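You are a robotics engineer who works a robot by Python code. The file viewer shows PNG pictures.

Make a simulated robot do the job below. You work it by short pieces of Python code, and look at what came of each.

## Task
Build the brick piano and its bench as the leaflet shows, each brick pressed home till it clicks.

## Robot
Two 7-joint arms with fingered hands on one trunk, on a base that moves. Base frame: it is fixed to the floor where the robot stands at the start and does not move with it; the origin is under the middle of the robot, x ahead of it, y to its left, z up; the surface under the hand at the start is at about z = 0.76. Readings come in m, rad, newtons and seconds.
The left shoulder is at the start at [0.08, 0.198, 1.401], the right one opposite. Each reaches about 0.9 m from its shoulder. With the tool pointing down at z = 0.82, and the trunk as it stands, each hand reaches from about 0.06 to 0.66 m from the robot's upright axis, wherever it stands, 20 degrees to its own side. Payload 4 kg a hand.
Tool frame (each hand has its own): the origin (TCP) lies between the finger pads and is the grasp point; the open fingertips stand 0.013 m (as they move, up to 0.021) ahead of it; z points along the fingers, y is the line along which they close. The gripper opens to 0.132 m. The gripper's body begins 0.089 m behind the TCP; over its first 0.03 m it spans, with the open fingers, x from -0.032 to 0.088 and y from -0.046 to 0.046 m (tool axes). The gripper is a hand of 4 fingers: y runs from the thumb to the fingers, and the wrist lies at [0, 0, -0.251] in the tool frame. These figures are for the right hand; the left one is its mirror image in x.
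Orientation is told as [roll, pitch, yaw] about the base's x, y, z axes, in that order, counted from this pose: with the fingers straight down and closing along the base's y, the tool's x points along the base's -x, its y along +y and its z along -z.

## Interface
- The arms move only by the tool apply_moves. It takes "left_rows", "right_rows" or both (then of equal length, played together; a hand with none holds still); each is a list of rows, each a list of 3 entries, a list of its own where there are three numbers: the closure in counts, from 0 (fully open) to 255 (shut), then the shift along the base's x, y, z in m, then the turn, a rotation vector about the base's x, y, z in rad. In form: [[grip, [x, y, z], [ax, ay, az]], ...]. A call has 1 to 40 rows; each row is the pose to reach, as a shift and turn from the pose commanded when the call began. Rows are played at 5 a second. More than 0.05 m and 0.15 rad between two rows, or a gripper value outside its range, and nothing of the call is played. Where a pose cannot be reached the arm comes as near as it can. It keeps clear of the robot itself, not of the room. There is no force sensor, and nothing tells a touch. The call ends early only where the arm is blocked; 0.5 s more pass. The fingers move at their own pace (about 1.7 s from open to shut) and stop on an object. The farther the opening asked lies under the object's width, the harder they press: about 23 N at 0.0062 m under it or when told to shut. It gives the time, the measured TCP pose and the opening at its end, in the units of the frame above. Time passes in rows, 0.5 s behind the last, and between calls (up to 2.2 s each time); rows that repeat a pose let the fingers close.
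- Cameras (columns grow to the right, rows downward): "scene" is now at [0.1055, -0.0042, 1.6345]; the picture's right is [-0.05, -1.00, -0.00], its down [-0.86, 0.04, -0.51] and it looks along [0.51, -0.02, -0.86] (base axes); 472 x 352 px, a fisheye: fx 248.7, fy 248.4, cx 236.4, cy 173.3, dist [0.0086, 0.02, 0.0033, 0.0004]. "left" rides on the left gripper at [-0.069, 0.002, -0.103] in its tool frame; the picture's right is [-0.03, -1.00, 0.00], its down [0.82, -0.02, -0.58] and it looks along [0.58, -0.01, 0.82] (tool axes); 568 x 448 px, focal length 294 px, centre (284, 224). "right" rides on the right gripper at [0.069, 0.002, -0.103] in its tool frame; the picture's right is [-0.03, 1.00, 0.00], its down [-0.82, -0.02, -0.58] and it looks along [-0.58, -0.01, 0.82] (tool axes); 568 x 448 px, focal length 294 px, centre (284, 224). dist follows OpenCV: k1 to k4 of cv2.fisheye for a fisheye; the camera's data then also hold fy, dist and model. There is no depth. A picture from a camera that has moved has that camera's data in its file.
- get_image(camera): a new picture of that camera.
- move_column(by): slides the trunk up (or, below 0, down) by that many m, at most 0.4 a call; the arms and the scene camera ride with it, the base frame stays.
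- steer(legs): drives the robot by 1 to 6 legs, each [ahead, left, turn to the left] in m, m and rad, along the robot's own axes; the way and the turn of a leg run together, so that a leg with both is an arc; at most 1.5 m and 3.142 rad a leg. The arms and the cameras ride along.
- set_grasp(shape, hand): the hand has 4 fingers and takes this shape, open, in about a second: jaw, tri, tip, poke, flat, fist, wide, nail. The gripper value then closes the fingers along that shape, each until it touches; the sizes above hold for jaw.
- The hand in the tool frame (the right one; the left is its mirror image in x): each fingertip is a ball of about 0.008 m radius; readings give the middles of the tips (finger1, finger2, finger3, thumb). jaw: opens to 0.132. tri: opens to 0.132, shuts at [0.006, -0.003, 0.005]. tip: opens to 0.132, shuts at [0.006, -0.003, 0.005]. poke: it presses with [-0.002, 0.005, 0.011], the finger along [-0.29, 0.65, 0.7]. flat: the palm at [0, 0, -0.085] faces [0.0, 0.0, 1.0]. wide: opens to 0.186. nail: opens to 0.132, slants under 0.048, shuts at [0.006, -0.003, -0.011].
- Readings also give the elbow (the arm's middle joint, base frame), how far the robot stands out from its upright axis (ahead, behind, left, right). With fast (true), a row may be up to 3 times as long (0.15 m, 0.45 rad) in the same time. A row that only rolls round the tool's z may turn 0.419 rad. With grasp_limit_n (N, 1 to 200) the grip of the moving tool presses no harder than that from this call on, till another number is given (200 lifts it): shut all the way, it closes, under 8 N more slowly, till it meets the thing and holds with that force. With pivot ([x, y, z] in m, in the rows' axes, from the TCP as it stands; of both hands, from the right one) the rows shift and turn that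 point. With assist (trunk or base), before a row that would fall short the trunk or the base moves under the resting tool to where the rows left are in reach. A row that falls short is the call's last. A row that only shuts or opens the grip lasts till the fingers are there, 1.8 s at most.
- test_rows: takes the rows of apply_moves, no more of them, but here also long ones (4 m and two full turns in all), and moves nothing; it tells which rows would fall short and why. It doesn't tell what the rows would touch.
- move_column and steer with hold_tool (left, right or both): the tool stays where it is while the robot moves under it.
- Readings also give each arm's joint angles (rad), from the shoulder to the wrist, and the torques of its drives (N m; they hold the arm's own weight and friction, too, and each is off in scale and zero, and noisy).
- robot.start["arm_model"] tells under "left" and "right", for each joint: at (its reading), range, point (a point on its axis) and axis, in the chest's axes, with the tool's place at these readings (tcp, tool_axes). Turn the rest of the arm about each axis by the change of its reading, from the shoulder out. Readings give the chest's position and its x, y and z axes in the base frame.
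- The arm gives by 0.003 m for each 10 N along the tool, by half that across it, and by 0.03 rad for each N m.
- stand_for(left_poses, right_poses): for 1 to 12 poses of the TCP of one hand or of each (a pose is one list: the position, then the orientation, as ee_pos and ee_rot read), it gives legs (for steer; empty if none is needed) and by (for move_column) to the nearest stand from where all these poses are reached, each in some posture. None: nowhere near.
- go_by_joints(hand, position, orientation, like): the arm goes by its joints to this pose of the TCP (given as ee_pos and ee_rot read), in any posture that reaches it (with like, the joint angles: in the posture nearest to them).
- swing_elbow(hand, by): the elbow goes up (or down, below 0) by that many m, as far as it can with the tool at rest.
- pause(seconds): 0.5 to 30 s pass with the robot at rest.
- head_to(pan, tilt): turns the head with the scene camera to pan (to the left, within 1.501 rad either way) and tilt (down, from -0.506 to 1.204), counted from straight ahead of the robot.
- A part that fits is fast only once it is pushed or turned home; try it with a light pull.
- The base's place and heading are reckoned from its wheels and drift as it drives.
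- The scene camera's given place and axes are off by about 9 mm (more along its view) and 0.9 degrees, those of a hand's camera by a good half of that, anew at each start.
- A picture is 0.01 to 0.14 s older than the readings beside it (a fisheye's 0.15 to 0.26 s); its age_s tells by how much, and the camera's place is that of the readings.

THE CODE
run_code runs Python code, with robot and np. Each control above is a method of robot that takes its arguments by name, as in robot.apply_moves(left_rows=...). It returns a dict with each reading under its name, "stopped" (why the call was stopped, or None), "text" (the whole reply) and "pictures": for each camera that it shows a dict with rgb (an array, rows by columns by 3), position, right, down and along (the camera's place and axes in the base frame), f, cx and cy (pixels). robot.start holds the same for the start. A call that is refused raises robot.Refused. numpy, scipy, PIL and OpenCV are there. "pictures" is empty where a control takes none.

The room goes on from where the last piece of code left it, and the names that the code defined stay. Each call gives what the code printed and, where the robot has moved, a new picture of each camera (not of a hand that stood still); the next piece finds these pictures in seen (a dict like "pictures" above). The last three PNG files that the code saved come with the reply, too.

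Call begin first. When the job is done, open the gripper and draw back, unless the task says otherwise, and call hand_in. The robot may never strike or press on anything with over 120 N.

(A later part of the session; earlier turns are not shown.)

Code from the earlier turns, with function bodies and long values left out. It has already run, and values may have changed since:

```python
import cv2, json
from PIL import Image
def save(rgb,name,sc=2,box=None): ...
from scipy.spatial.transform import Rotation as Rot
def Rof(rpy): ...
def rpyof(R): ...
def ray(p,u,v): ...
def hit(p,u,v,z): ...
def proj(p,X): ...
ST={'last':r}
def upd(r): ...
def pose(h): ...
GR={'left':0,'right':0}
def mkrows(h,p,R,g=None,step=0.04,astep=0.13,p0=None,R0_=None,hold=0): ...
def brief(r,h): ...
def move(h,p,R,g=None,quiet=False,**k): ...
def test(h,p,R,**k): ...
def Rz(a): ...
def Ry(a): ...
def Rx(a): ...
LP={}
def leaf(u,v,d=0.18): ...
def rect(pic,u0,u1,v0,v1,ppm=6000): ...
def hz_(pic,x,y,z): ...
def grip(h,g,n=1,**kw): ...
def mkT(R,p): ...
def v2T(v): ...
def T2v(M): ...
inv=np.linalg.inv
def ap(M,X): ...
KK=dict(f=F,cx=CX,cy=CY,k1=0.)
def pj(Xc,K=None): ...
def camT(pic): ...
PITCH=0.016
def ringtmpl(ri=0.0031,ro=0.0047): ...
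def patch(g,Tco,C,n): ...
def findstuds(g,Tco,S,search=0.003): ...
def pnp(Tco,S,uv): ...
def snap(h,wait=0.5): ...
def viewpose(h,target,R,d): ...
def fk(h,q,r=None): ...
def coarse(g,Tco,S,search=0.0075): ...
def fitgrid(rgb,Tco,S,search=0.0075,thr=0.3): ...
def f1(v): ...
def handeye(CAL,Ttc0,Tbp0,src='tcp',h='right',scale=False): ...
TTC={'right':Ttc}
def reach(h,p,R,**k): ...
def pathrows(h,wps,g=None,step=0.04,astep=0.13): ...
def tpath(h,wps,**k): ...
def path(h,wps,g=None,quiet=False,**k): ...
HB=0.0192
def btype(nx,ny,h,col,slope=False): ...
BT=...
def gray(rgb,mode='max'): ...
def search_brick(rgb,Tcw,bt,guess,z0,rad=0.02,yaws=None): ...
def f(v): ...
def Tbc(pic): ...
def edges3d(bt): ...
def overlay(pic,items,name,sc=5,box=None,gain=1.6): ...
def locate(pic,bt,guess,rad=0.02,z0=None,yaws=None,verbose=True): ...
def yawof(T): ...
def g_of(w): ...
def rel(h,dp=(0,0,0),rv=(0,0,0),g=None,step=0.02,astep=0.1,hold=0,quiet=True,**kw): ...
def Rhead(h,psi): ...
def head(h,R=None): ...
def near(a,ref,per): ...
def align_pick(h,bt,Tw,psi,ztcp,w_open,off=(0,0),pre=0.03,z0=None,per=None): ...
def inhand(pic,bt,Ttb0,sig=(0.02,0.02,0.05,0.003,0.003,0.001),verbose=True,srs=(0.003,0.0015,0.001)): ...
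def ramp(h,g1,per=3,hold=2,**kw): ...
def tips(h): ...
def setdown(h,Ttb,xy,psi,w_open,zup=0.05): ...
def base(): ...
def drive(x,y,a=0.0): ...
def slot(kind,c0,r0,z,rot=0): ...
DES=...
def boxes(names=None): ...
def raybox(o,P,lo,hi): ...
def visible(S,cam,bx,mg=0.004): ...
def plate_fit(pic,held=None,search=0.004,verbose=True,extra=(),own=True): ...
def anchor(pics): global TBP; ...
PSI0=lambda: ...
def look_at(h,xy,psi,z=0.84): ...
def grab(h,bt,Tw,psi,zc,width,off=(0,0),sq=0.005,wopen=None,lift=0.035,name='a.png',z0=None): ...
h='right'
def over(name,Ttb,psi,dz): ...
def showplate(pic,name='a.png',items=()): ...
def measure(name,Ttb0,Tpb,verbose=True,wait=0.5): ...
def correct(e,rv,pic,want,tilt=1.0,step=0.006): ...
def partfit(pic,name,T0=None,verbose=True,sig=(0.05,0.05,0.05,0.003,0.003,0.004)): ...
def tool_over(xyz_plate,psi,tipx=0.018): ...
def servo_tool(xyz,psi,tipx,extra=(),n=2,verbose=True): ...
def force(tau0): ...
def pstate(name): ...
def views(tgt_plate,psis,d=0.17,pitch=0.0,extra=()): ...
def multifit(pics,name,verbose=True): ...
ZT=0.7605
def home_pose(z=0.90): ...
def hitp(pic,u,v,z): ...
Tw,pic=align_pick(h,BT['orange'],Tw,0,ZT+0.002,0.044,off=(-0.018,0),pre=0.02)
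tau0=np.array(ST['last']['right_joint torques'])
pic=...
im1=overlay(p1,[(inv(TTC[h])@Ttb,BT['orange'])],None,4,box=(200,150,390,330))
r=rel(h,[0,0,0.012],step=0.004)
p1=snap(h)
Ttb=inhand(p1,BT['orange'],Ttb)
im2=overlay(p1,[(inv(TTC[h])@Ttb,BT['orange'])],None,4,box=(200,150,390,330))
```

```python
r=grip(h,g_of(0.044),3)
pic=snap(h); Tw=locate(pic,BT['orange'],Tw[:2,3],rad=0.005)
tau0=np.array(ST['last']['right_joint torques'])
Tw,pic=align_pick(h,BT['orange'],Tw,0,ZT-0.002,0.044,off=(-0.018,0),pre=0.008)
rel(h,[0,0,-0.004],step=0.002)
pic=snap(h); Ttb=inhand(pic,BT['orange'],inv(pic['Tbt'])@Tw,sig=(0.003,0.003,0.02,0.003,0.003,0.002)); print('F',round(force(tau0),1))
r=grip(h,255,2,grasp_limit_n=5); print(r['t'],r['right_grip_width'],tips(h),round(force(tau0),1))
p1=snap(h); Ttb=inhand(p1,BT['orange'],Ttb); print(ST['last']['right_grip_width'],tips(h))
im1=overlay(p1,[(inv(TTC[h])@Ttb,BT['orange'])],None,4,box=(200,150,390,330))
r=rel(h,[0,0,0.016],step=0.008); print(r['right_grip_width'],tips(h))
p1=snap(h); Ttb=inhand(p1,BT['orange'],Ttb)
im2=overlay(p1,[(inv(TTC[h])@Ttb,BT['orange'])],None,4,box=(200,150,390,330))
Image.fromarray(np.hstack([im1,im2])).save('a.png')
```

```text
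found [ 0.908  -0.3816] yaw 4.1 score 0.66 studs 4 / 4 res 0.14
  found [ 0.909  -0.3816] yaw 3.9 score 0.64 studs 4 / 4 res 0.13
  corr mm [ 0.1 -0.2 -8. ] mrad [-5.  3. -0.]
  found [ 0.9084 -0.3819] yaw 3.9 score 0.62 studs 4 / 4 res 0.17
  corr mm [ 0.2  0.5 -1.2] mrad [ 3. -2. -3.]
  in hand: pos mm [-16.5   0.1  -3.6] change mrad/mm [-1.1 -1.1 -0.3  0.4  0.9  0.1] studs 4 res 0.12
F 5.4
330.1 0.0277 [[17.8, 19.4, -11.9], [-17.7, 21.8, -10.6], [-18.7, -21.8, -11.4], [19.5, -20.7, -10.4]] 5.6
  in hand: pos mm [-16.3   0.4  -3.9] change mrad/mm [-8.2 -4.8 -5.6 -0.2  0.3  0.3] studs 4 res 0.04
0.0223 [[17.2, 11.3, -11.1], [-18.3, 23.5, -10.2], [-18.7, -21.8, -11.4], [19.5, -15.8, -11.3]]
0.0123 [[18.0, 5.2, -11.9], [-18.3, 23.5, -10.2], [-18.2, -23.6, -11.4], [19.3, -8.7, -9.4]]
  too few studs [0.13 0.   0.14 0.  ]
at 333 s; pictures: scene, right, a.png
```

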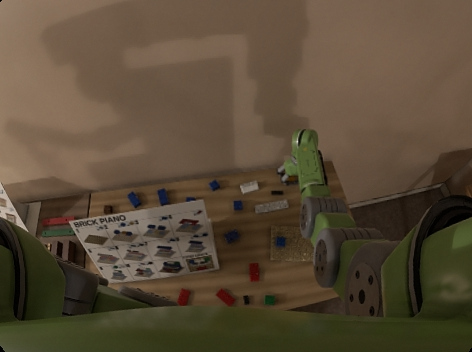

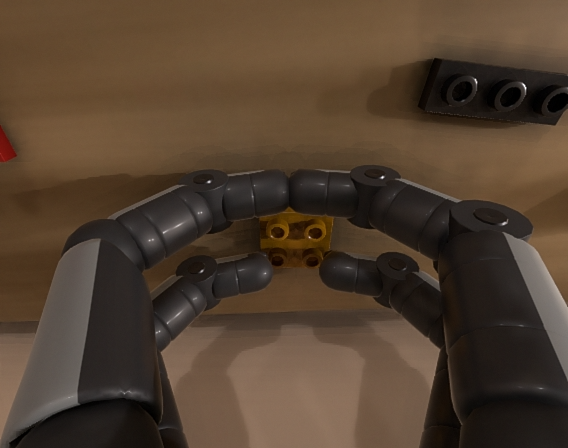

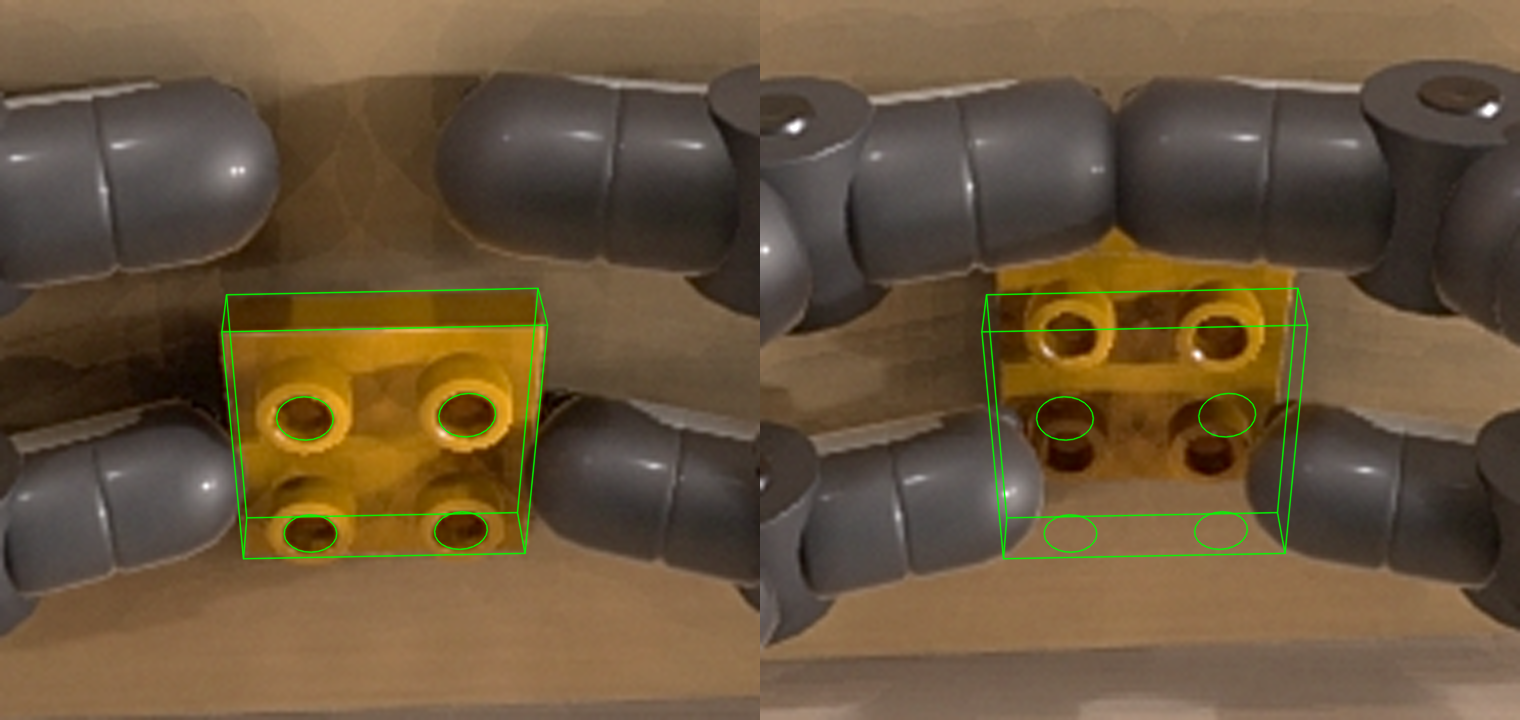

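```python
r=grip(h,g_of(0.044),3,grasp_limit_n=200)
pic=snap(h); Tw=locate(pic,BT['orange'],Tw[:2,3],rad=0.005)
tau0=np.array(ST['last']['right_joint torques'])
Tw,pic=align_pick(h,BT['orange'],Tw,0,ZT-0.002,0.044,off=(-0.018,0),pre=0.008)
rel(h,[0,0,-0.004],step=0.002)
pic=snap(h); Ttb=inhand(pic,BT['orange'],inv(pic['Tbt'])@Tw,sig=(0.003,0.003,0.02,0.003,0.003,0.002)); print('F',round(force(tau0),1))
r=grip(h,255,2,grasp_limit_n=5)
for k in range(5):
    r=grip(h,255,3); print(r['t'],r['right_grip_width'],tips(h),round(force(tau0),1))
p1=snap(h); Ttb=inhand(p1,BT['orange'],Ttb)
im1=overlay(p1,[(inv(TTC[h])@Ttb,BT['orange'])],'a.png',6,box=(200,150,390,330))
```

```text
found [ 0.9052 -0.3812] yaw 1.2 score 0.64 studs 4 / 4 res 0.18
  found [ 0.9044 -0.3804] yaw 1.3 score 0.65 studs 4 / 4 res 0.11
  corr mm [ 0.3  0.  -8. ] mrad [ 0. -5.  1.]
  found [ 0.9058 -0.3808] yaw 1.3 score 0.62 studs 4 / 4 res 0.24
  corr mm [ 1.2 -0.4 -2.3] mrad [3. 5. 2.]
  in hand: pos mm [-15.4   0.6  -4. ] change mrad/mm [-0.4 -0.9  0.5 -1.5  0.   1.2] studs 4 res 0.08
F 6.0
340.4 0.0181 [[18.4, 7.2, -11.3], [-17.8, 22.1, -11.2], [-17.8, -22.9, -11.5], [19.4, -14.3, -10.9]] 8.0
341.5 0.0125 [[18.4, 5.1, -10.1], [-18.3, 22.8, -10.7], [-17.8, -22.9, -11.5], [18.4, -8.5, -11.6]] 8.1
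342.3 0.0129 [[17.8, 4.0, -11.7], [-17.0, 20.1, -11.6], [-17.8, -22.0, -12.8], [19.2, -8.4, -12.2]] 6.8
343.0 0.0126 [[17.8, 4.0, -11.7], [-17.0, 20.1, -11.6], [-17.8, -22.0, -12.8], [19.2, -8.4, -12.2]] 6.9
343.7 0.0126 [[17.8, 4.0, -11.7], [-17.0, 20.1, -11.6], [-17.8, -22.0, -12.8], [19.2, -8.4, -12.2]] 7.2
  in hand: pos mm [-14.4  -0.2  -4.9] change mrad/mm [-5.5 -2.1 -2.4 -1.  -0.7  0.9] studs 4 res 0.07
at 344 s; pictures: scene, right, a.png
```

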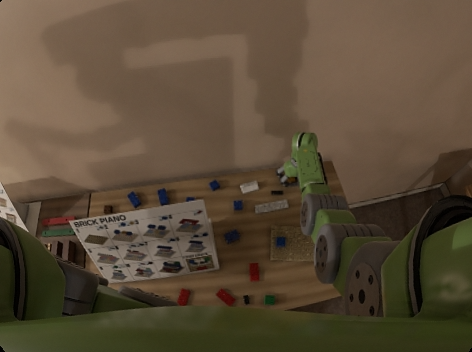

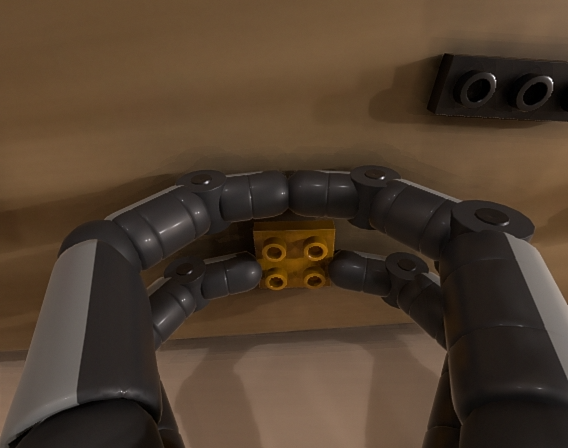

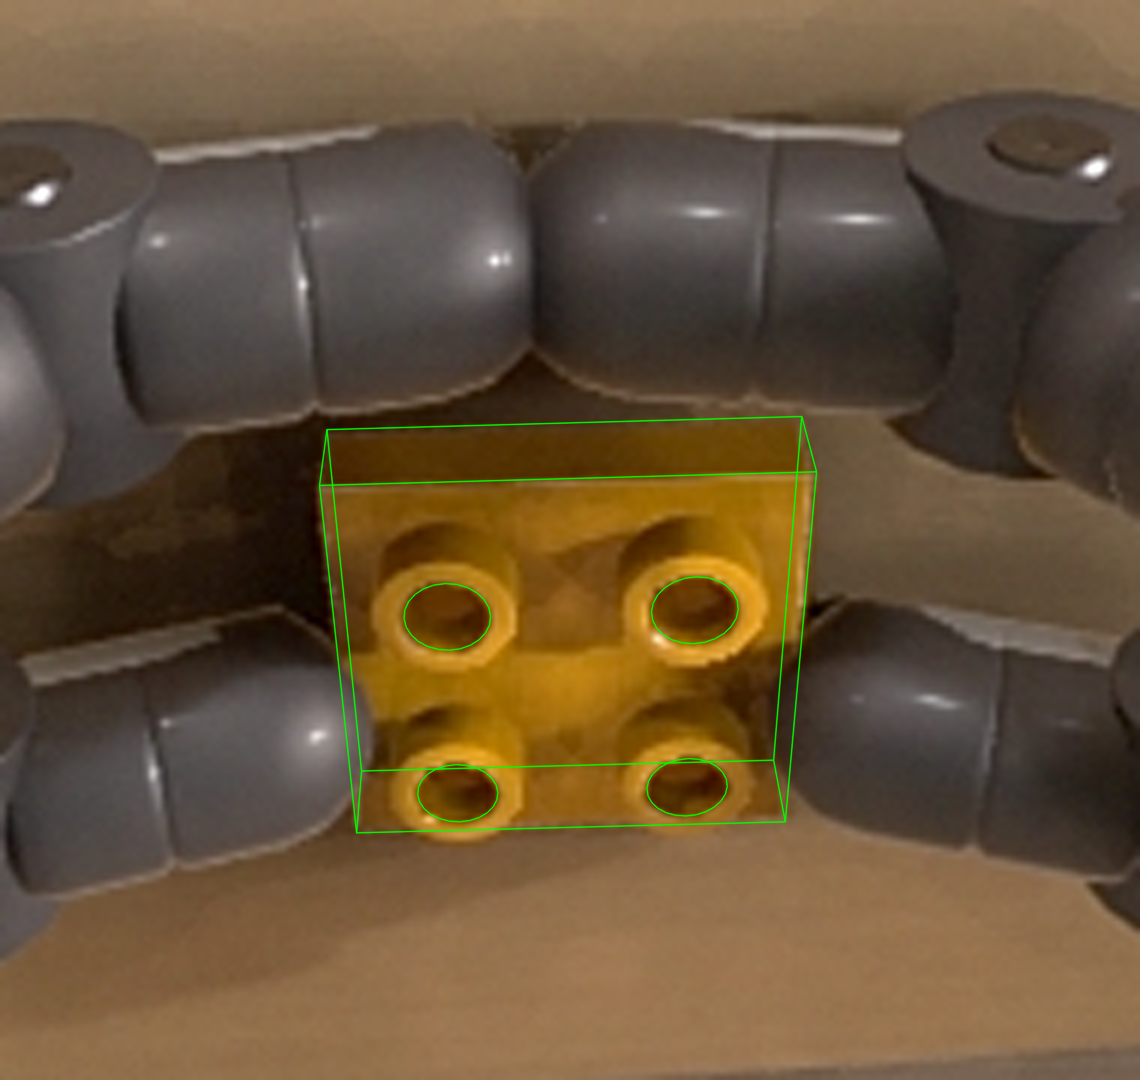

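```python
ims=[]
for k in range(2):
    r=rel(h,[0,0,0.016],step=0.008); print(r['right_grip_width'],tips(h))
    p1=snap(h); Ttb=inhand(p1,BT['orange'],Ttb,sig=(0.1,0.1,0.05,0.003,0.003,0.002))
    ims.append(overlay(p1,[(inv(TTC[h])@Ttb,BT['orange'])],None,4,box=(200,150,390,330)))
Image.fromarray(np.hstack(ims)).save('a.png')
```

```text
0.0102 [[17.8, 4.0, -11.7], [-18.1, 18.1, -12.9], [-18.0, -18.2, -11.9], [19.2, -8.4, -12.2]]
  too few studs [0.12 0.   0.   0.04]
0.0 [[17.9, 6.5, -10.2], [-17.8, 6.3, -11.5], [-18.0, -6.0, -12.7], [18.8, -5.8, -9.9]]
  too few studs [0.   0.09 0.   0.  ]
at 347 s; pictures: scene, right, a.png
```

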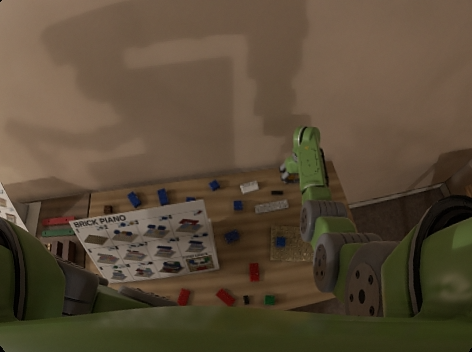

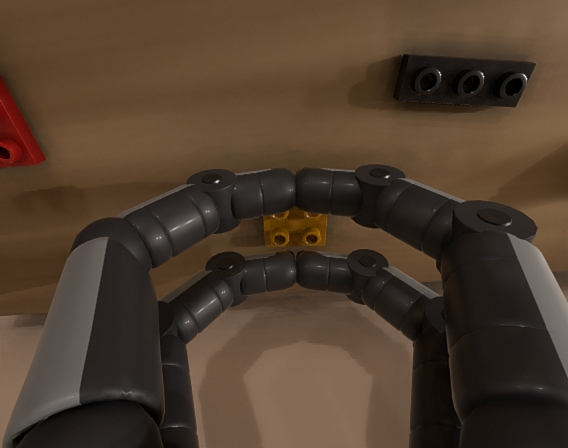

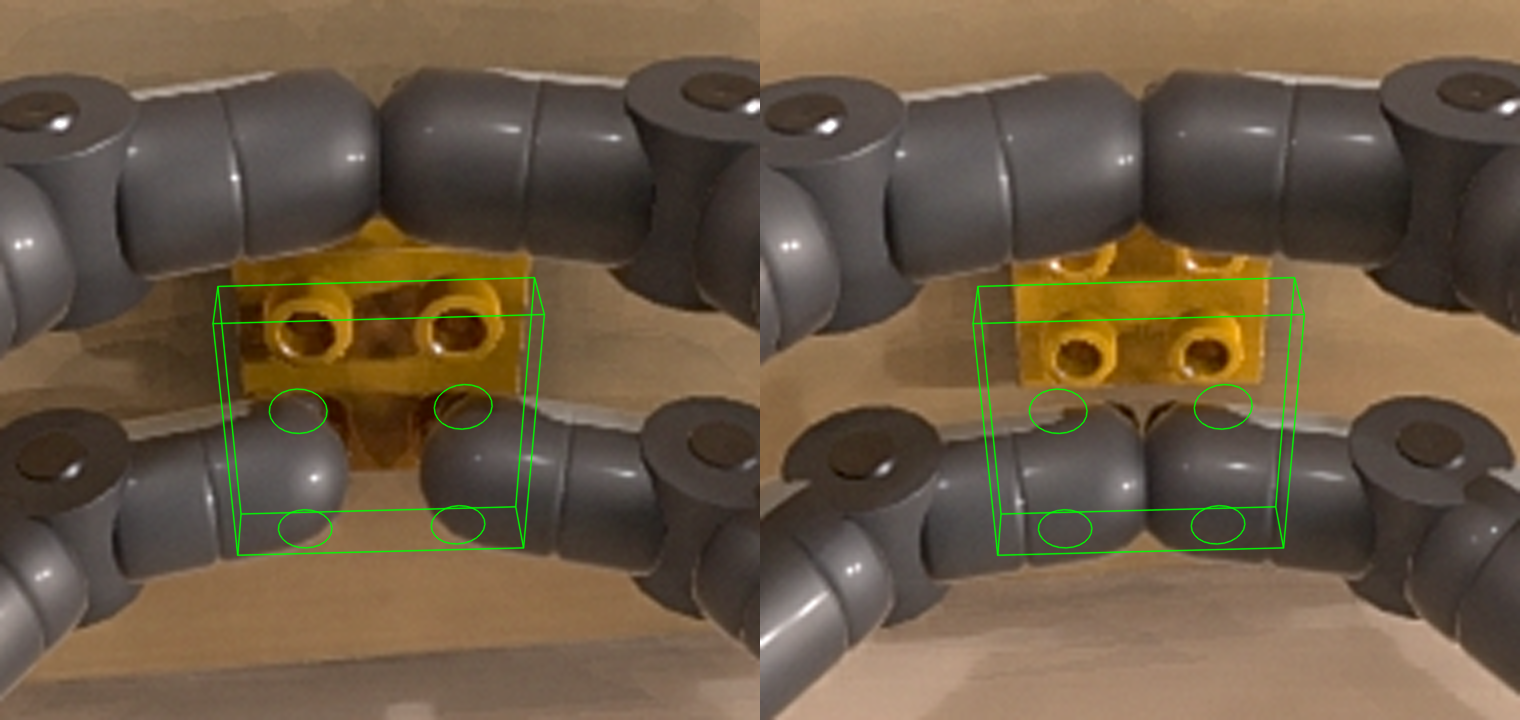

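```python
r=grip(h,g_of(0.044),3,grasp_limit_n=200)
pic=snap(h); Tw=locate(pic,BT['orange'],Tw[:2,3],rad=0.008)
Tw,pic=align_pick(h,BT['orange'],Tw,0,ZT-0.002,0.044,off=(-0.018,0),pre=0.008)
ramp(h,g_of(0.027),per=3)
rel(h,[-0.03,-0.01,0],step=0.005)
pic=snap(h); Tw=locate(pic,BT['orange'],Tw[:2,3]+[-0.03,-0.01],rad=0.012); print((inv(pic['Tbt'])@Tw)[:3,3])
```

```text
found [ 0.9034 -0.3808] yaw 0.7 score 0.61 studs 4 / 4 res 0.09
  found [ 0.9029 -0.3809] yaw 0.3 score 0.64 studs 4 / 4 res 0.11
  corr mm [-0.6  0.7 -6.6] mrad [ 2.  3. -6.]
  found [ 0.903  -0.3798] yaw 0.5 score 0.63 studs 4 / 4 res 0.14
  corr mm [-1.6  0.1  0.4] mrad [4. 1. 6.]
  found [ 0.8729 -0.3889] yaw 0.1 score 0.58 studs 4 / 4 res 0.12
[-0.019209    0.00043431 -0.00117778]
at 357 s; pictures: scene, right
```

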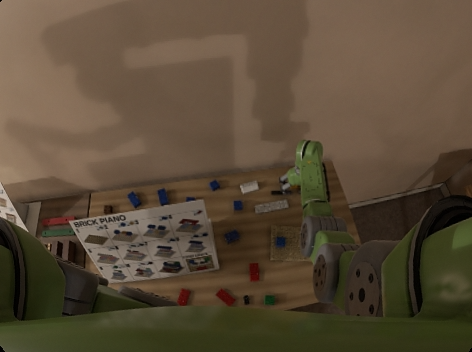

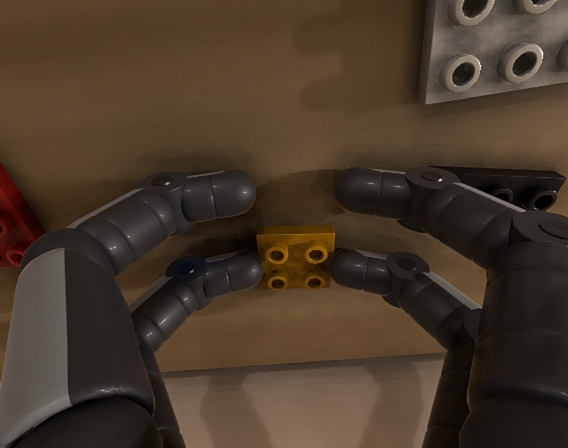

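```python
rel(h,[0,-0.018,0],step=0.005); rel(h,[-0.02,0,0],step=0.005)
c=Tw[:2,3]+[-0.02,-0.018]
r=grip(h,g_of(0.044),3); rel(h,[0,0,0.025],step=0.01)
def track(bt,Ttb,lab=''):
    pic=snap(h); T2=inhand(pic,bt,Ttb,sig=(0.1,0.1,0.05,0.003,0.003,0.002),verbose=False,srs=(0.004,0.0015,0.001))
    W=pic['Tbt']@T2
    print(lab,'in hand',(T2[:3,3]*1000).round(1),'tilt',(W[:2,2]*1000).round(0),'over table',round((W[2,3]-ZT)*1000,1),'F',round(force(tau0),1),'tips y',np.array(tips(h))[:,1],'z',np.array(tips(h))[:,2])
    return T2,pic
pic=snap(h); Tw=locate(pic,BT['orange'],c,rad=0.008)
Tw,pic=align_pick(h,BT['orange'],Tw,0,ZT-0.001,0.044,off=(0.018,0),pre=0.02)
tau0=np.array(ST['last']['right_joint torques'])
Ttb=inv(pic['Tbt'])@Tw
rel(h,[0,0,-0.005],step=0.002)
Ttb,pic=track(BT['orange'],Ttb@mkT(np.eye(3),[0,0,0.002]),'down')
r=grip(h,255,2,grasp_limit_n=15); r=grip(h,255,5);r=grip(h,255,5)
Ttb,pic=track(BT['orange'],Ttb,'shut')
ims=[overlay(pic,[(inv(TTC[h])@Ttb,BT['orange'])],None,4,box=(200,110,390,290))]
for k in range(4):
    rel(h,[0,0,0.002]); Ttb,pic=track(BT['orange'],Ttb,'lift')
ims.append(overlay(pic,[(inv(TTC[h])@Ttb,BT['orange'])],None,4,box=(200,110,390,290)))
Image.fromarray(np.hstack(ims)).save('a.png')
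```

```text
found [ 0.8522 -0.4077] yaw 0.6 score 0.6 studs 4 / 4 res 0.11
  found [ 0.8519 -0.4068] yaw 0.3 score 0.6 studs 4 / 4 res 0.18
  corr mm [ -0.5  -0.9 -19. ] mrad [ 3.  1. -6.]
  found [ 0.8511 -0.4086] yaw 0.1 score 0.68 studs 4 / 4 res 0.2
  corr mm [ 1.1 -0.9 -1. ] mrad [ 5. -1. -3.]
down in hand [20.1  0.4 -3.3] tilt [-8. 13.] over table -0.6 F 4.4 tips y [ 30.4  29.7 -30.2 -29.9] z [-11.1 -11.2 -10.7 -10.7]
shut in hand [20.9  0.8 -3.7] tilt [-4. 17.] over table 1.1 F 5.0 tips y [ 21.1   5.3  -5.4 -20.1] z [-10.6 -12.6 -11.6 -10.3]
lift in hand [20.8  0.9 -2.9] tilt [-2. 12.] over table -1.2 F 3.2 tips y [ 21.1   5.3  -5.4 -20.1] z [-10.6 -12.6 -11.6 -10.3]
lift in hand [20.7  1.1 -1.7] tilt [-1. -4.] over table 0.8 F 0.3 tips y [ 22.1   5.3  -5.4 -19. ] z [-11.2 -12.6 -11.6 -10.8]
lift in hand [20.7  0.6 -1. ] tilt [ -2. -50.] over table 1.2 F 0.3 tips y [ 20.7   5.3  -5.4 -19.9] z [-10.8 -12.6 -11.6  -9.5]
lift in hand [20.5  0.2 -0.6] tilt [-20. -34.] over table 3.6 F -0.4 tips y [ 20.7   5.3  -5.4 -19.9] z [-10.8 -12.6 -11.6  -9.5]
at 376 s; pictures: scene, right, a.png
```

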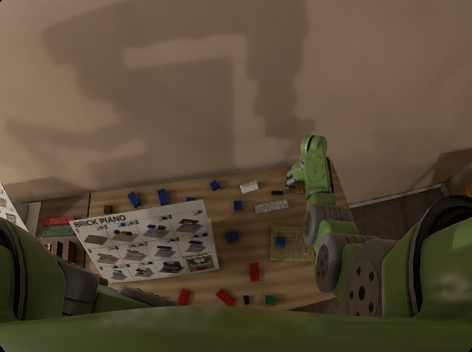

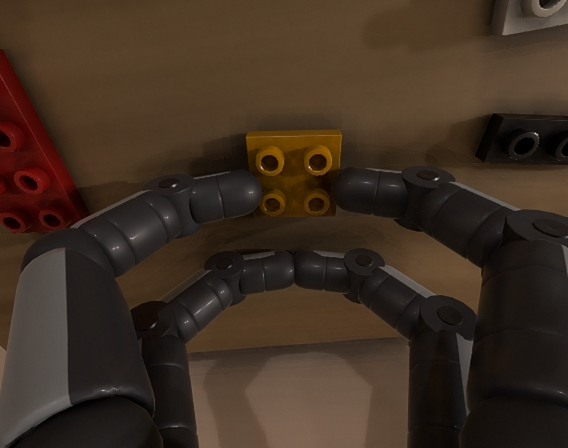

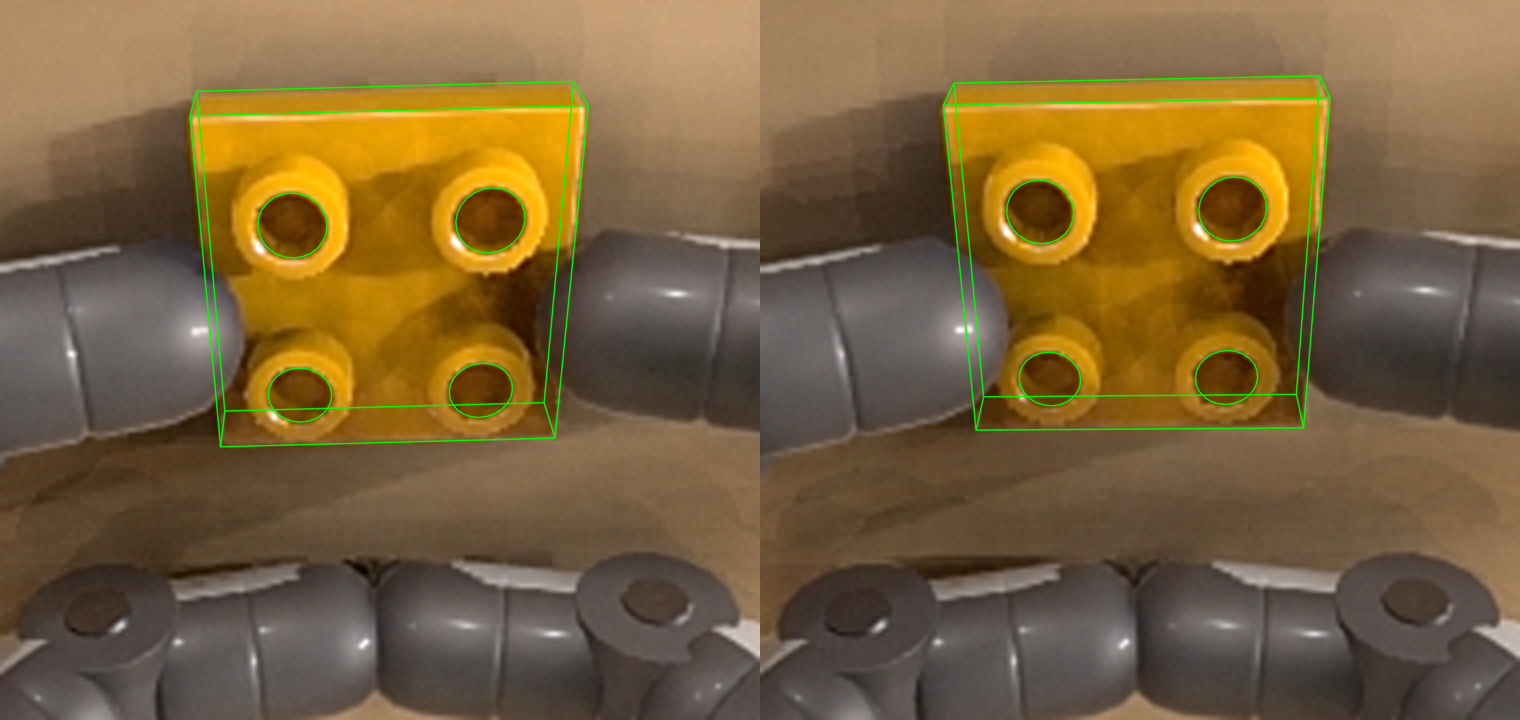

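```python
for k in range(3):
    rel(h,[0,0,0.003]); upd(robot.pause(seconds=2)); Ttb,pic=track(BT['orange'],Ttb,'lift')
overlay(pic,[(inv(TTC[h])@Ttb,BT['orange'])],'a.png',6,box=(200,110,390,290));
```

```text
lift in hand [20.5  0.2 -0.6] tilt [-19. -32.] over table 5.9 F 0.1 tips y [ 20.7   5.3  -5.4 -19.9] z [-10.8 -12.6 -11.6  -9.5]
lift in hand [21.3  1.1 -0.5] tilt [33. 69.] over table 8.6 F 0.1 tips y [ 21.7   5.3  -5.4 -18.9] z [-10.7 -12.6 -11.6 -11.3]
lift in hand [20.4 -0.4  0.1] tilt [-18. -37.] over table 10.7 F -0.5 tips y [ 20.    5.3  -5.4 -20.3] z [-10.9 -12.6 -11.6 -10.1]
at 385 s; pictures: scene, right, a.png
```

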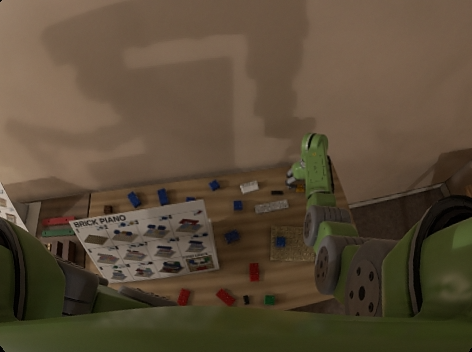

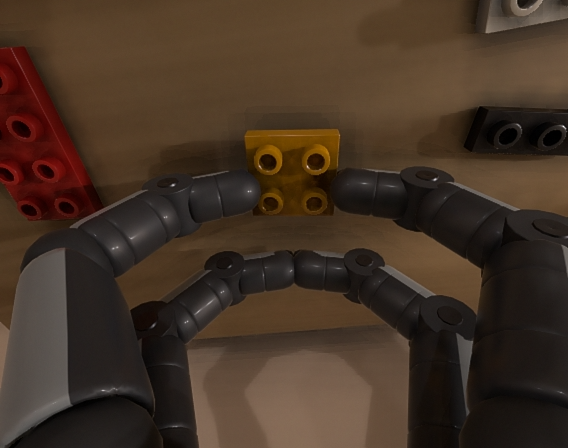

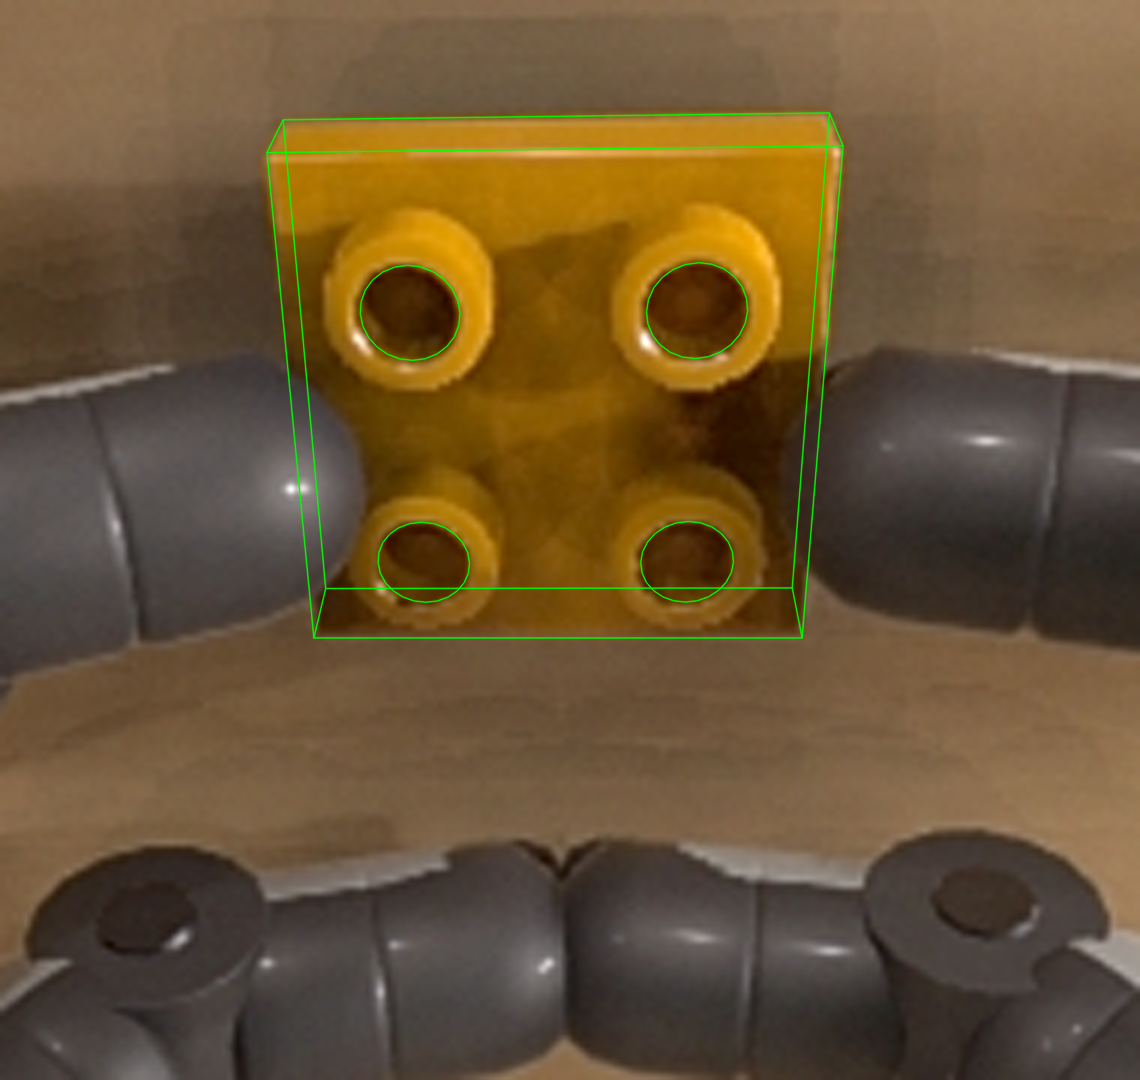

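```python
rel(h,[0,0,-0.006],step=0.003)
for k in range(10):
    upd(robot.pause(seconds=2.3)); Ttb,pic=track(BT['orange'],Ttb,str(ST['last']['t']))
```

```text
388.5 in hand [21.1  0.3  0.4] tilt [22. 38.] over table 4.5 F -0.3 tips y [ 20.5   5.3  -5.4 -18.9] z [-10.  -12.6 -11.6  -9.7]
391.3 in hand [21.1  0.3  0.4] tilt [21. 37.] over table 4.5 F 0.2 tips y [ 20.5   5.3  -5.4 -18.9] z [-10.  -12.6 -11.6  -9.7]
394.1 in hand [21.1  0.3  0.4] tilt [22. 30.] over table 4.4 F 0.0 tips y [ 20.5   5.3  -5.4 -18.9] z [-10.  -12.6 -11.6  -9.7]
396.9 in hand [21.1  0.3  0.3] tilt [21. 28.] over table 4.4 F 0.3 tips y [ 20.5   5.3  -5.4 -18.9] z [-10.  -12.6 -11.6  -9.7]
399.8 in hand [21.1  0.3  0.3] tilt [21. 30.] over table 4.4 F -0.3 tips y [ 20.5   5.3  -5.4 -18.9] z [-10.  -12.6 -11.6  -9.7]
402.6 in hand [21.1  0.3  0.4] tilt [21. 26.] over table 4.4 F -0.1 tips y [ 20.5   5.3  -5.4 -18.9] z [-10.  -12.6 -11.6  -9.7]
405.4 in hand [21.1  0.3  0.3] tilt [20. 26.] over table 4.5 F -0.3 tips y [ 20.5   5.3  -5.4 -18.9] z [-10.  -12.6 -11.6  -9.7]
408.2 in hand [21.1  0.3  0.3] tilt [19. 26.] over table 4.4 F -0.2 tips y [ 20.5   5.3  -5.4 -18.9] z [-10.  -12.6 -11.6  -9.7]
411.0 in hand [21.1  0.3  0.3] tilt [20. 25.] over table 4.5 F 0.4 tips y [ 20.5   5.3  -5.4 -18.9] z [-10.  -12.6 -11.6  -9.7]
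413.8 in hand [21.1  0.3  0.3] tilt [19. 24.] over table 4.5 F -0.1 tips y [ 20.5   5.3  -5.4 -18.9] z [-10.  -12.6 -11.6  -9.7]
at 414 s; pictures: scene, right
```

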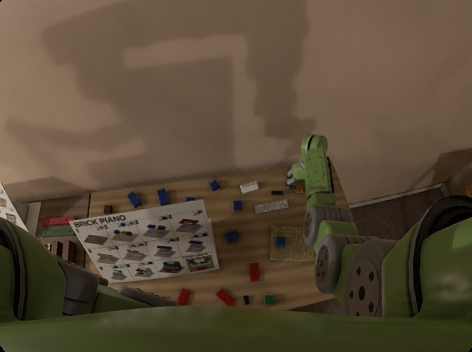

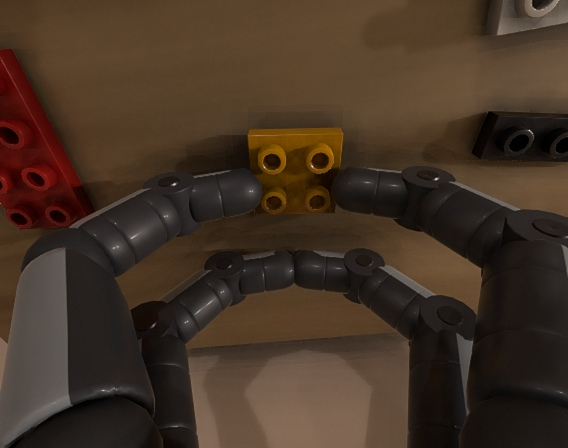

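```python
for k in range(8):
    rel(h,[0.015*(1 if k%2==0 else -1),0,0],step=0.005); Ttb,pic=track(BT['orange'],Ttb,str(ST['last']['t']))
```

```text
415.4 in hand [21.   0.3  0.4] tilt [20. 24.] over table 3.5 F -1.3 tips y [ 20.5   5.3  -5.4 -18.9] z [-10.  -12.6 -11.6  -9.7]
417.0 in hand [21.   0.3  0.4] tilt [19. 26.] over table 3.8 F -0.6 tips y [ 20.5   5.3  -5.4 -18.9] z [-10.  -12.6 -11.6  -9.7]
418.6 in hand [21.   0.3  0.5] tilt [17. 26.] over table 4.5 F -1.2 tips y [ 20.5   5.3  -5.4 -18.9] z [-10.  -12.6 -11.6  -9.7]
420.2 in hand [21.   0.3  0.4] tilt [19. 27.] over table 3.7 F -0.3 tips y [ 20.5   5.3  -5.4 -18.9] z [-10.  -12.6 -11.6  -9.7]
421.9 in hand [21.   0.3  0.5] tilt [17. 26.] over table 4.4 F -1.1 tips y [ 20.5   5.3  -5.4 -18.9] z [-10.  -12.6 -11.6  -9.7]
423.5 in hand [21.   0.3  0.4] tilt [19. 27.] over table 5.4 F -0.8 tips y [ 20.5   5.3  -5.4 -18.9] z [-10.  -12.6 -11.6  -9.7]
425.2 in hand [21.   0.3  0.5] tilt [16. 27.] over table 3.9 F -1.0 tips y [ 20.5   5.3  -5.4 -18.9] z [-10.  -12.6 -11.6  -9.7]
426.8 in hand [21.1  0.3  0.4] tilt [19. 27.] over table 3.5 F -0.5 tips y [ 20.5   5.3  -5.4 -18.9] z [-10.  -12.6 -11.6  -9.7]
at 427 s; pictures: scene
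```

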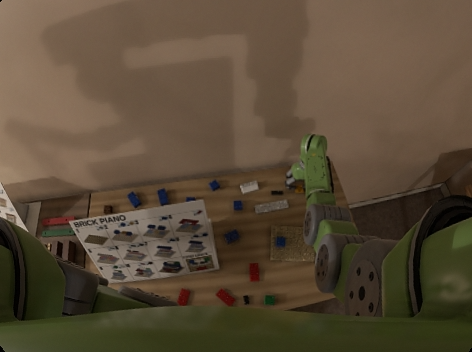

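```python
rel(h,[0,0,0.012],step=0.004); Ttb,pic=track(BT['orange'],Ttb,'up')
rel(h,[-0.02,0,0.025],step=0.008); Ttb,pic=track(BT['orange'],Ttb,'up')
r=drive(0.22,-0.11); Ttb,pic=track(BT['orange'],Ttb,'drove')
Tt,Tpb=over('pedal',Ttb,PSI0()-np.pi/2,0.04)
print(pose(h)[0],Tt[:3,3])
r=path(h,[(Tt[:3,3],Rhead(h,PSI0()-np.pi/2))],step=0.02,astep=0.1)
Ttb,pic=track(BT['orange'],Ttb,'over')
plate_fit(pic,held=(BT['orange'],Ttb),search=0.0075)
showplate(pic,items=[(inv(TTC[h])@Ttb,BT['orange']),(pic['Tcp']@DES['legL']['T'],BT['b22'])]);
```

```text
up in hand [21.1  0.3  0.5] tilt [22. 25.] over table 16.0 F -0.2 tips y [ 20.5   5.3  -5.4 -18.9] z [-10.  -12.6 -11.6  -9.7]
up in hand [21.   0.3  0.6] tilt [23. 25.] over table 42.1 F 1.2 tips y [ 20.5   5.3  -5.4 -18.9] z [-10.  -12.6 -11.6  -9.7]
base [0.2196, -0.1088, 0.002] None
drove in hand [21.1  0.3  0.4] tilt [23. 23.] over table 41.7 F 1.0 tips y [ 20.5   5.3  -5.4 -18.9] z [-10.  -12.6 -11.6  -9.7]
[ 0.7436 -0.3899  0.8025] [ 0.64620992 -0.37279883  0.80780492]
right t 438.1 pos [0.6466, -0.3728, 0.809] rot [-0.005, -0.007, -1.694] w 0.0108 stopped None
over in hand [21.3  0.4  0.4] tilt [ 21. -24.] over table 47.9 F 6.8 tips y [ 20.5   5.3  -5.4 -18.8] z [-10.  -12.6 -11.6 -10.9]
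  plate: studs 31 / 65 res 0.11 off mm [1.6 1.1 0.4] mrad [-0. -0.  1.]
at 439 s; pictures: scene, right, left, a.png
```

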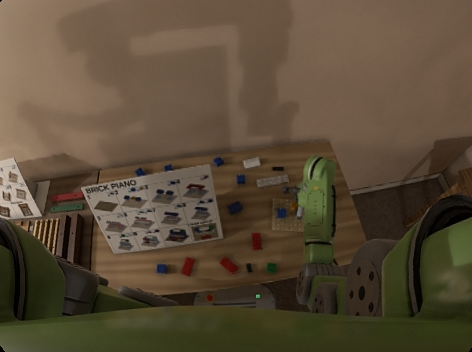

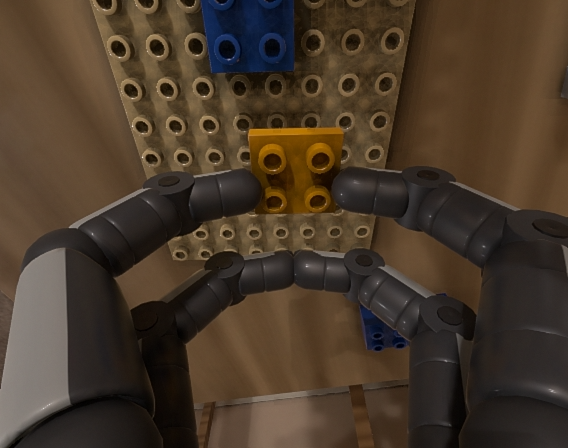

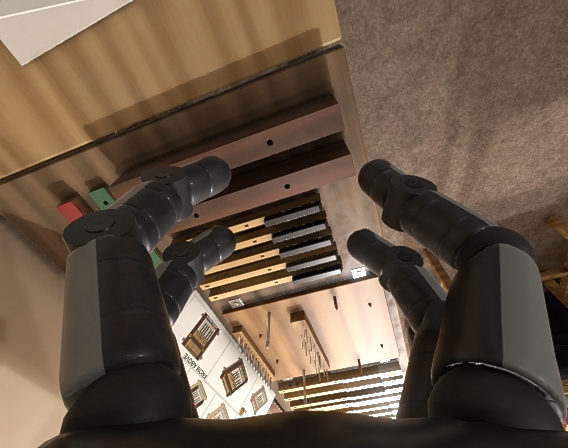

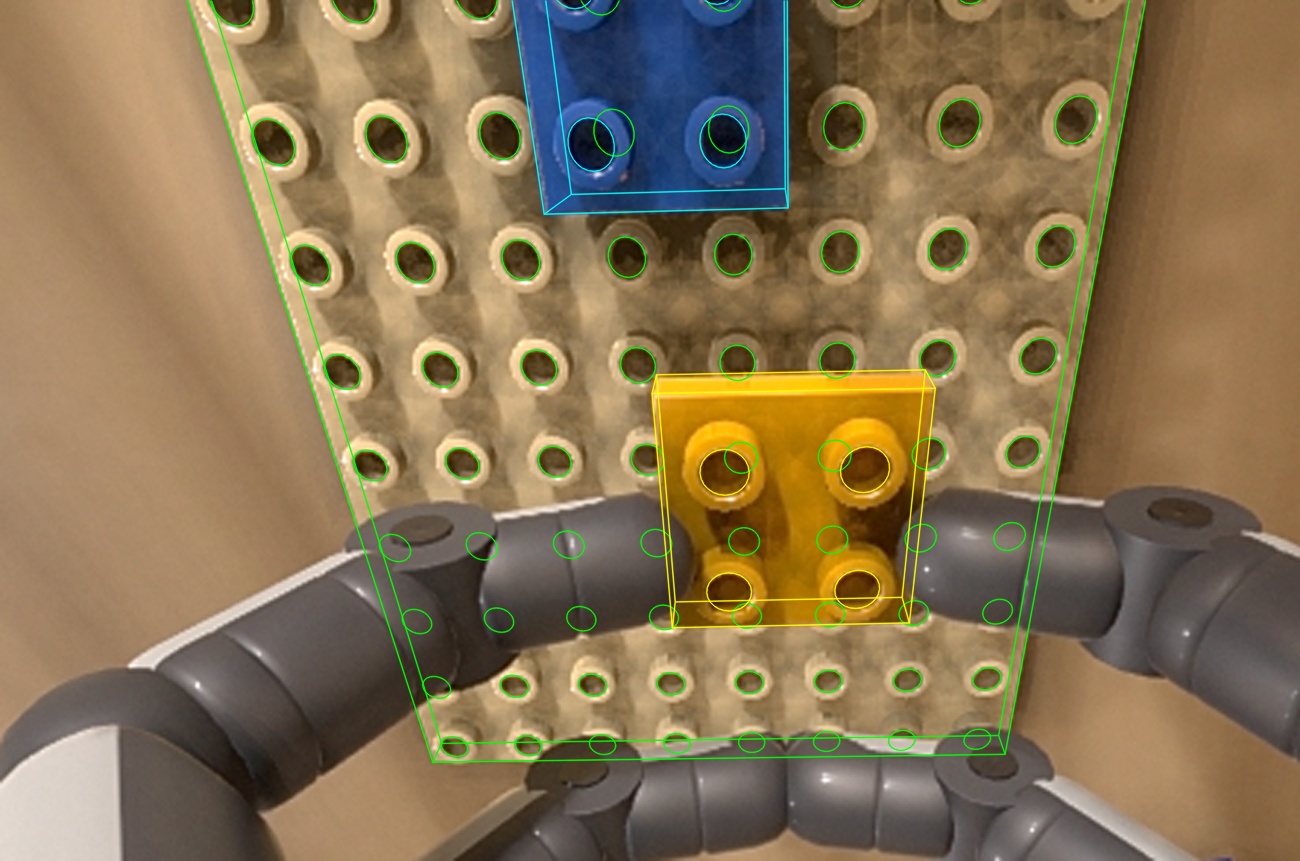

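```python
def leafcheck(pic,u0,u1,v0,v1,corners,names,hz):
    im=rect(pic,u0,u1,v0,v1).copy()
    L,Fr,Rr=[np.array(c,float) for c in corners]      # top-face corners: (0,0), (10,0), (10,8)
    ax=(Fr-L)/0.16; ay=(Rr-Fr)/0.128; az=np.array([0,-hz/HB])
    P=lambda X:L+np.outer(X[:,0],ax)+np.outer(X[:,1],ay)+np.outer(X[:,2],az)
    for n in names:
        d=DES[n]
        for e in edges3d(d['bt'])[4:8]: cv2.polylines(im,[np.round(P(ap(d['T'],e))).astype(np.int32)],False,(0,255,0),1,cv2.LINE_AA)
    return im
A=leafcheck(LP[(0.32,0.22)],0.19,0.43,0.08,0.28,[(165,429),(502,553),(692,407)],['legL','legR','pedal'],42)[170:580,140:720]
B=leafcheck(LP[(0.32,0.22)],0.19,0.43,0.08,0.28,[(790,436),(1112,554),(1296,415)],['legL','legR','pedal','backL','backR'],40)[170:580,760:1340]
C=leafcheck(LP[(0.32,0.085)],0.19,0.43,0.0,0.19,[(164,918),(519,1047),(718,898)],['stool','seat','keys','green','w2L','k12','k13'],44)[610:1070,150:730]
Image.fromarray(cv2.resize(np.vstack([np.hstack([A,B]),np.hstack([C,C*0])]),None,fx=1.3,fy=1.3,interpolation=cv2.INTER_CUBIC)).save('a.png')
```

```text
at 439 s; pictures: a.png
```

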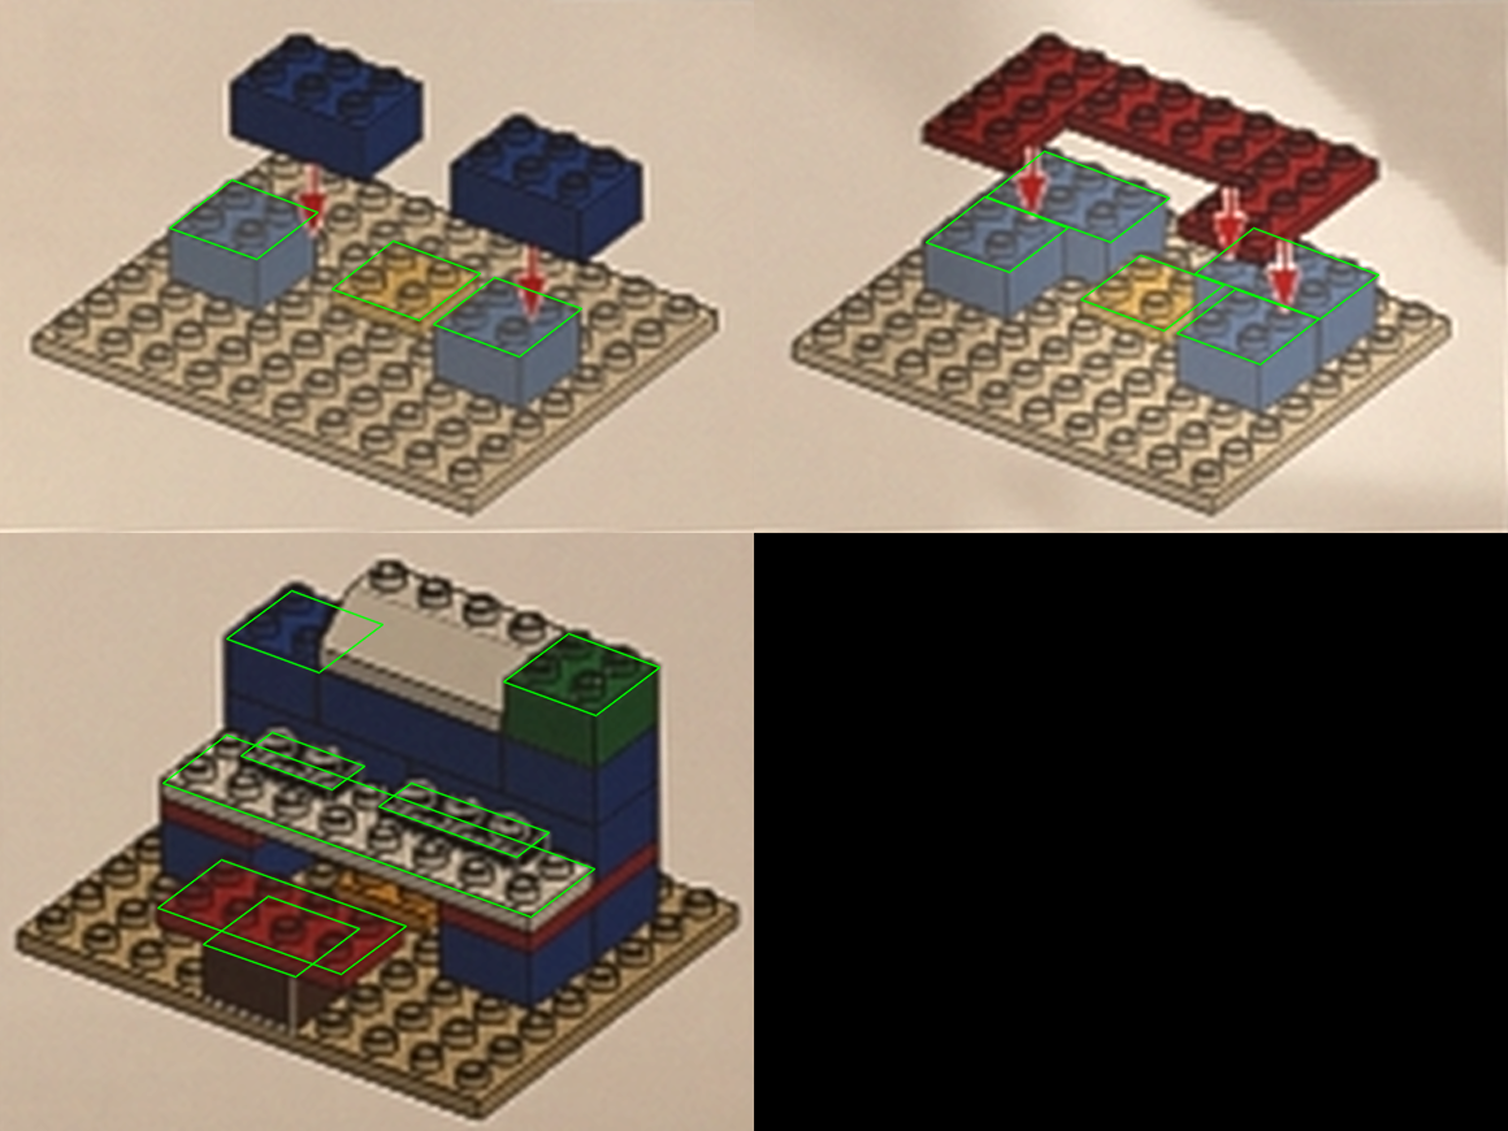

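```python
def measure(name,Ttb0,Tpb,verbose=True,wait=0.5,sig=(0.03,0.03,0.05,0.003,0.003,0.0015)):
    bt=DES[name]['bt']; pic=snap('right',wait)
    Ttb=inhand(pic,bt,Ttb0,verbose=False,sig=sig,srs=(0.003,0.001))
    Tcp=plate_fit(pic,held=(bt,Ttb),verbose=False)
    M=inv(Tcp)@inv(TTC['right'])@Ttb
    e=M[:3,3]-Tpb[:3,3]; rv=Rot.from_matrix(M[:3,:3]@Tpb[:3,:3].T).as_rotvec()
    if verbose: print('  part-home mm',(e*1000).round(2),'mrad',(rv*1000).round(0),'| in hand',(Ttb[:3,3]*1000).round(1),'| n',len(pic['used']))
    pic['Ttb']=Ttb; pic['M']=M
    return e,rv,pic
def hover(name,Ttb,Tpb,z,off=(0,0),tol=0.00035,n=5,tilt=0.7):
    want=np.array([off[0],off[1],z])
    for k in range(n+1):
        e,rv,pic=measure(name,Ttb,Tpb)
        L=max(DES[name]['w'],DES[name]['d'])*PITCH/2
        if (np.abs(e-want)[:2].max()<tol and abs(e[2]-z)<0.001 and abs(rv[2])*L<tol) or k==n: break
        correct(e,rv,pic,want,tilt=tilt)
    return e,rv,pic
anchor([pic])
e,rv,pic=hover('pedal',Ttb,Tpb,0.015,tol=0.001,n=2)
e,rv,pic=hover('pedal',Ttb,Tpb,0.0058)
rel(h,[0,0,0.0035-e[2]]); e,rv,pic=measure('pedal',Ttb,Tpb)
rel(h,[0,0,-0.0012]); e,rv,pic=measure('pedal',Ttb,Tpb)
showplate(pic,items=[(inv(TTC[h])@pic['Ttb'],BT['orange'])]);
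```

```text
plate centre [ 0.6339 -0.3516  0.7673] yaw -97.08
  part-home mm [-1.73 -0.43 41.06] mrad [-24.  21. -12.] | in hand [21.4  0.4  0.4] | n 33
  part-home mm [ 0.75  0.16 15.19] mrad [ 3.  7. -5.] | in hand [21.3  0.4  0.2] | n 29
  part-home mm [ 0.75  0.15 15.17] mrad [ 3.  7. -5.] | in hand [21.3  0.4  0.2] | n 29
  part-home mm [ 1.13 -0.63  5.09] mrad [-13. -72.  68.] | in hand [20.1 -0.1  0.2] | n 25
  part-home mm [-0.37  0.04  5.27] mrad [  7.  15. -24.] | in hand [20.7 -0.   0.1] | n 24
  part-home mm [0.54 0.42 6.18] mrad [10.  4. -7.] | in hand [20.7 -0.   0.1] | n 26
  part-home mm [-1.15 -0.22  5.52] mrad [-2.  5.  1.] | in hand [20.6 -0.   0.2] | n 26
  part-home mm [-0.14  0.62  5.55] mrad [-3. -3.  1.] | in hand [20.7 -0.   0.2] | n 27
  part-home mm [-0.02  0.05  3.61] mrad [-4. -2. -0.] | in hand [20.7 -0.   0.2] | n 26
  part-home mm [0.13 0.06 3.3 ] mrad [-6. 14. -8.] | in hand [21.3  0.2  0.2] | n 24
at 450 s; pictures: scene, right, a.png
```

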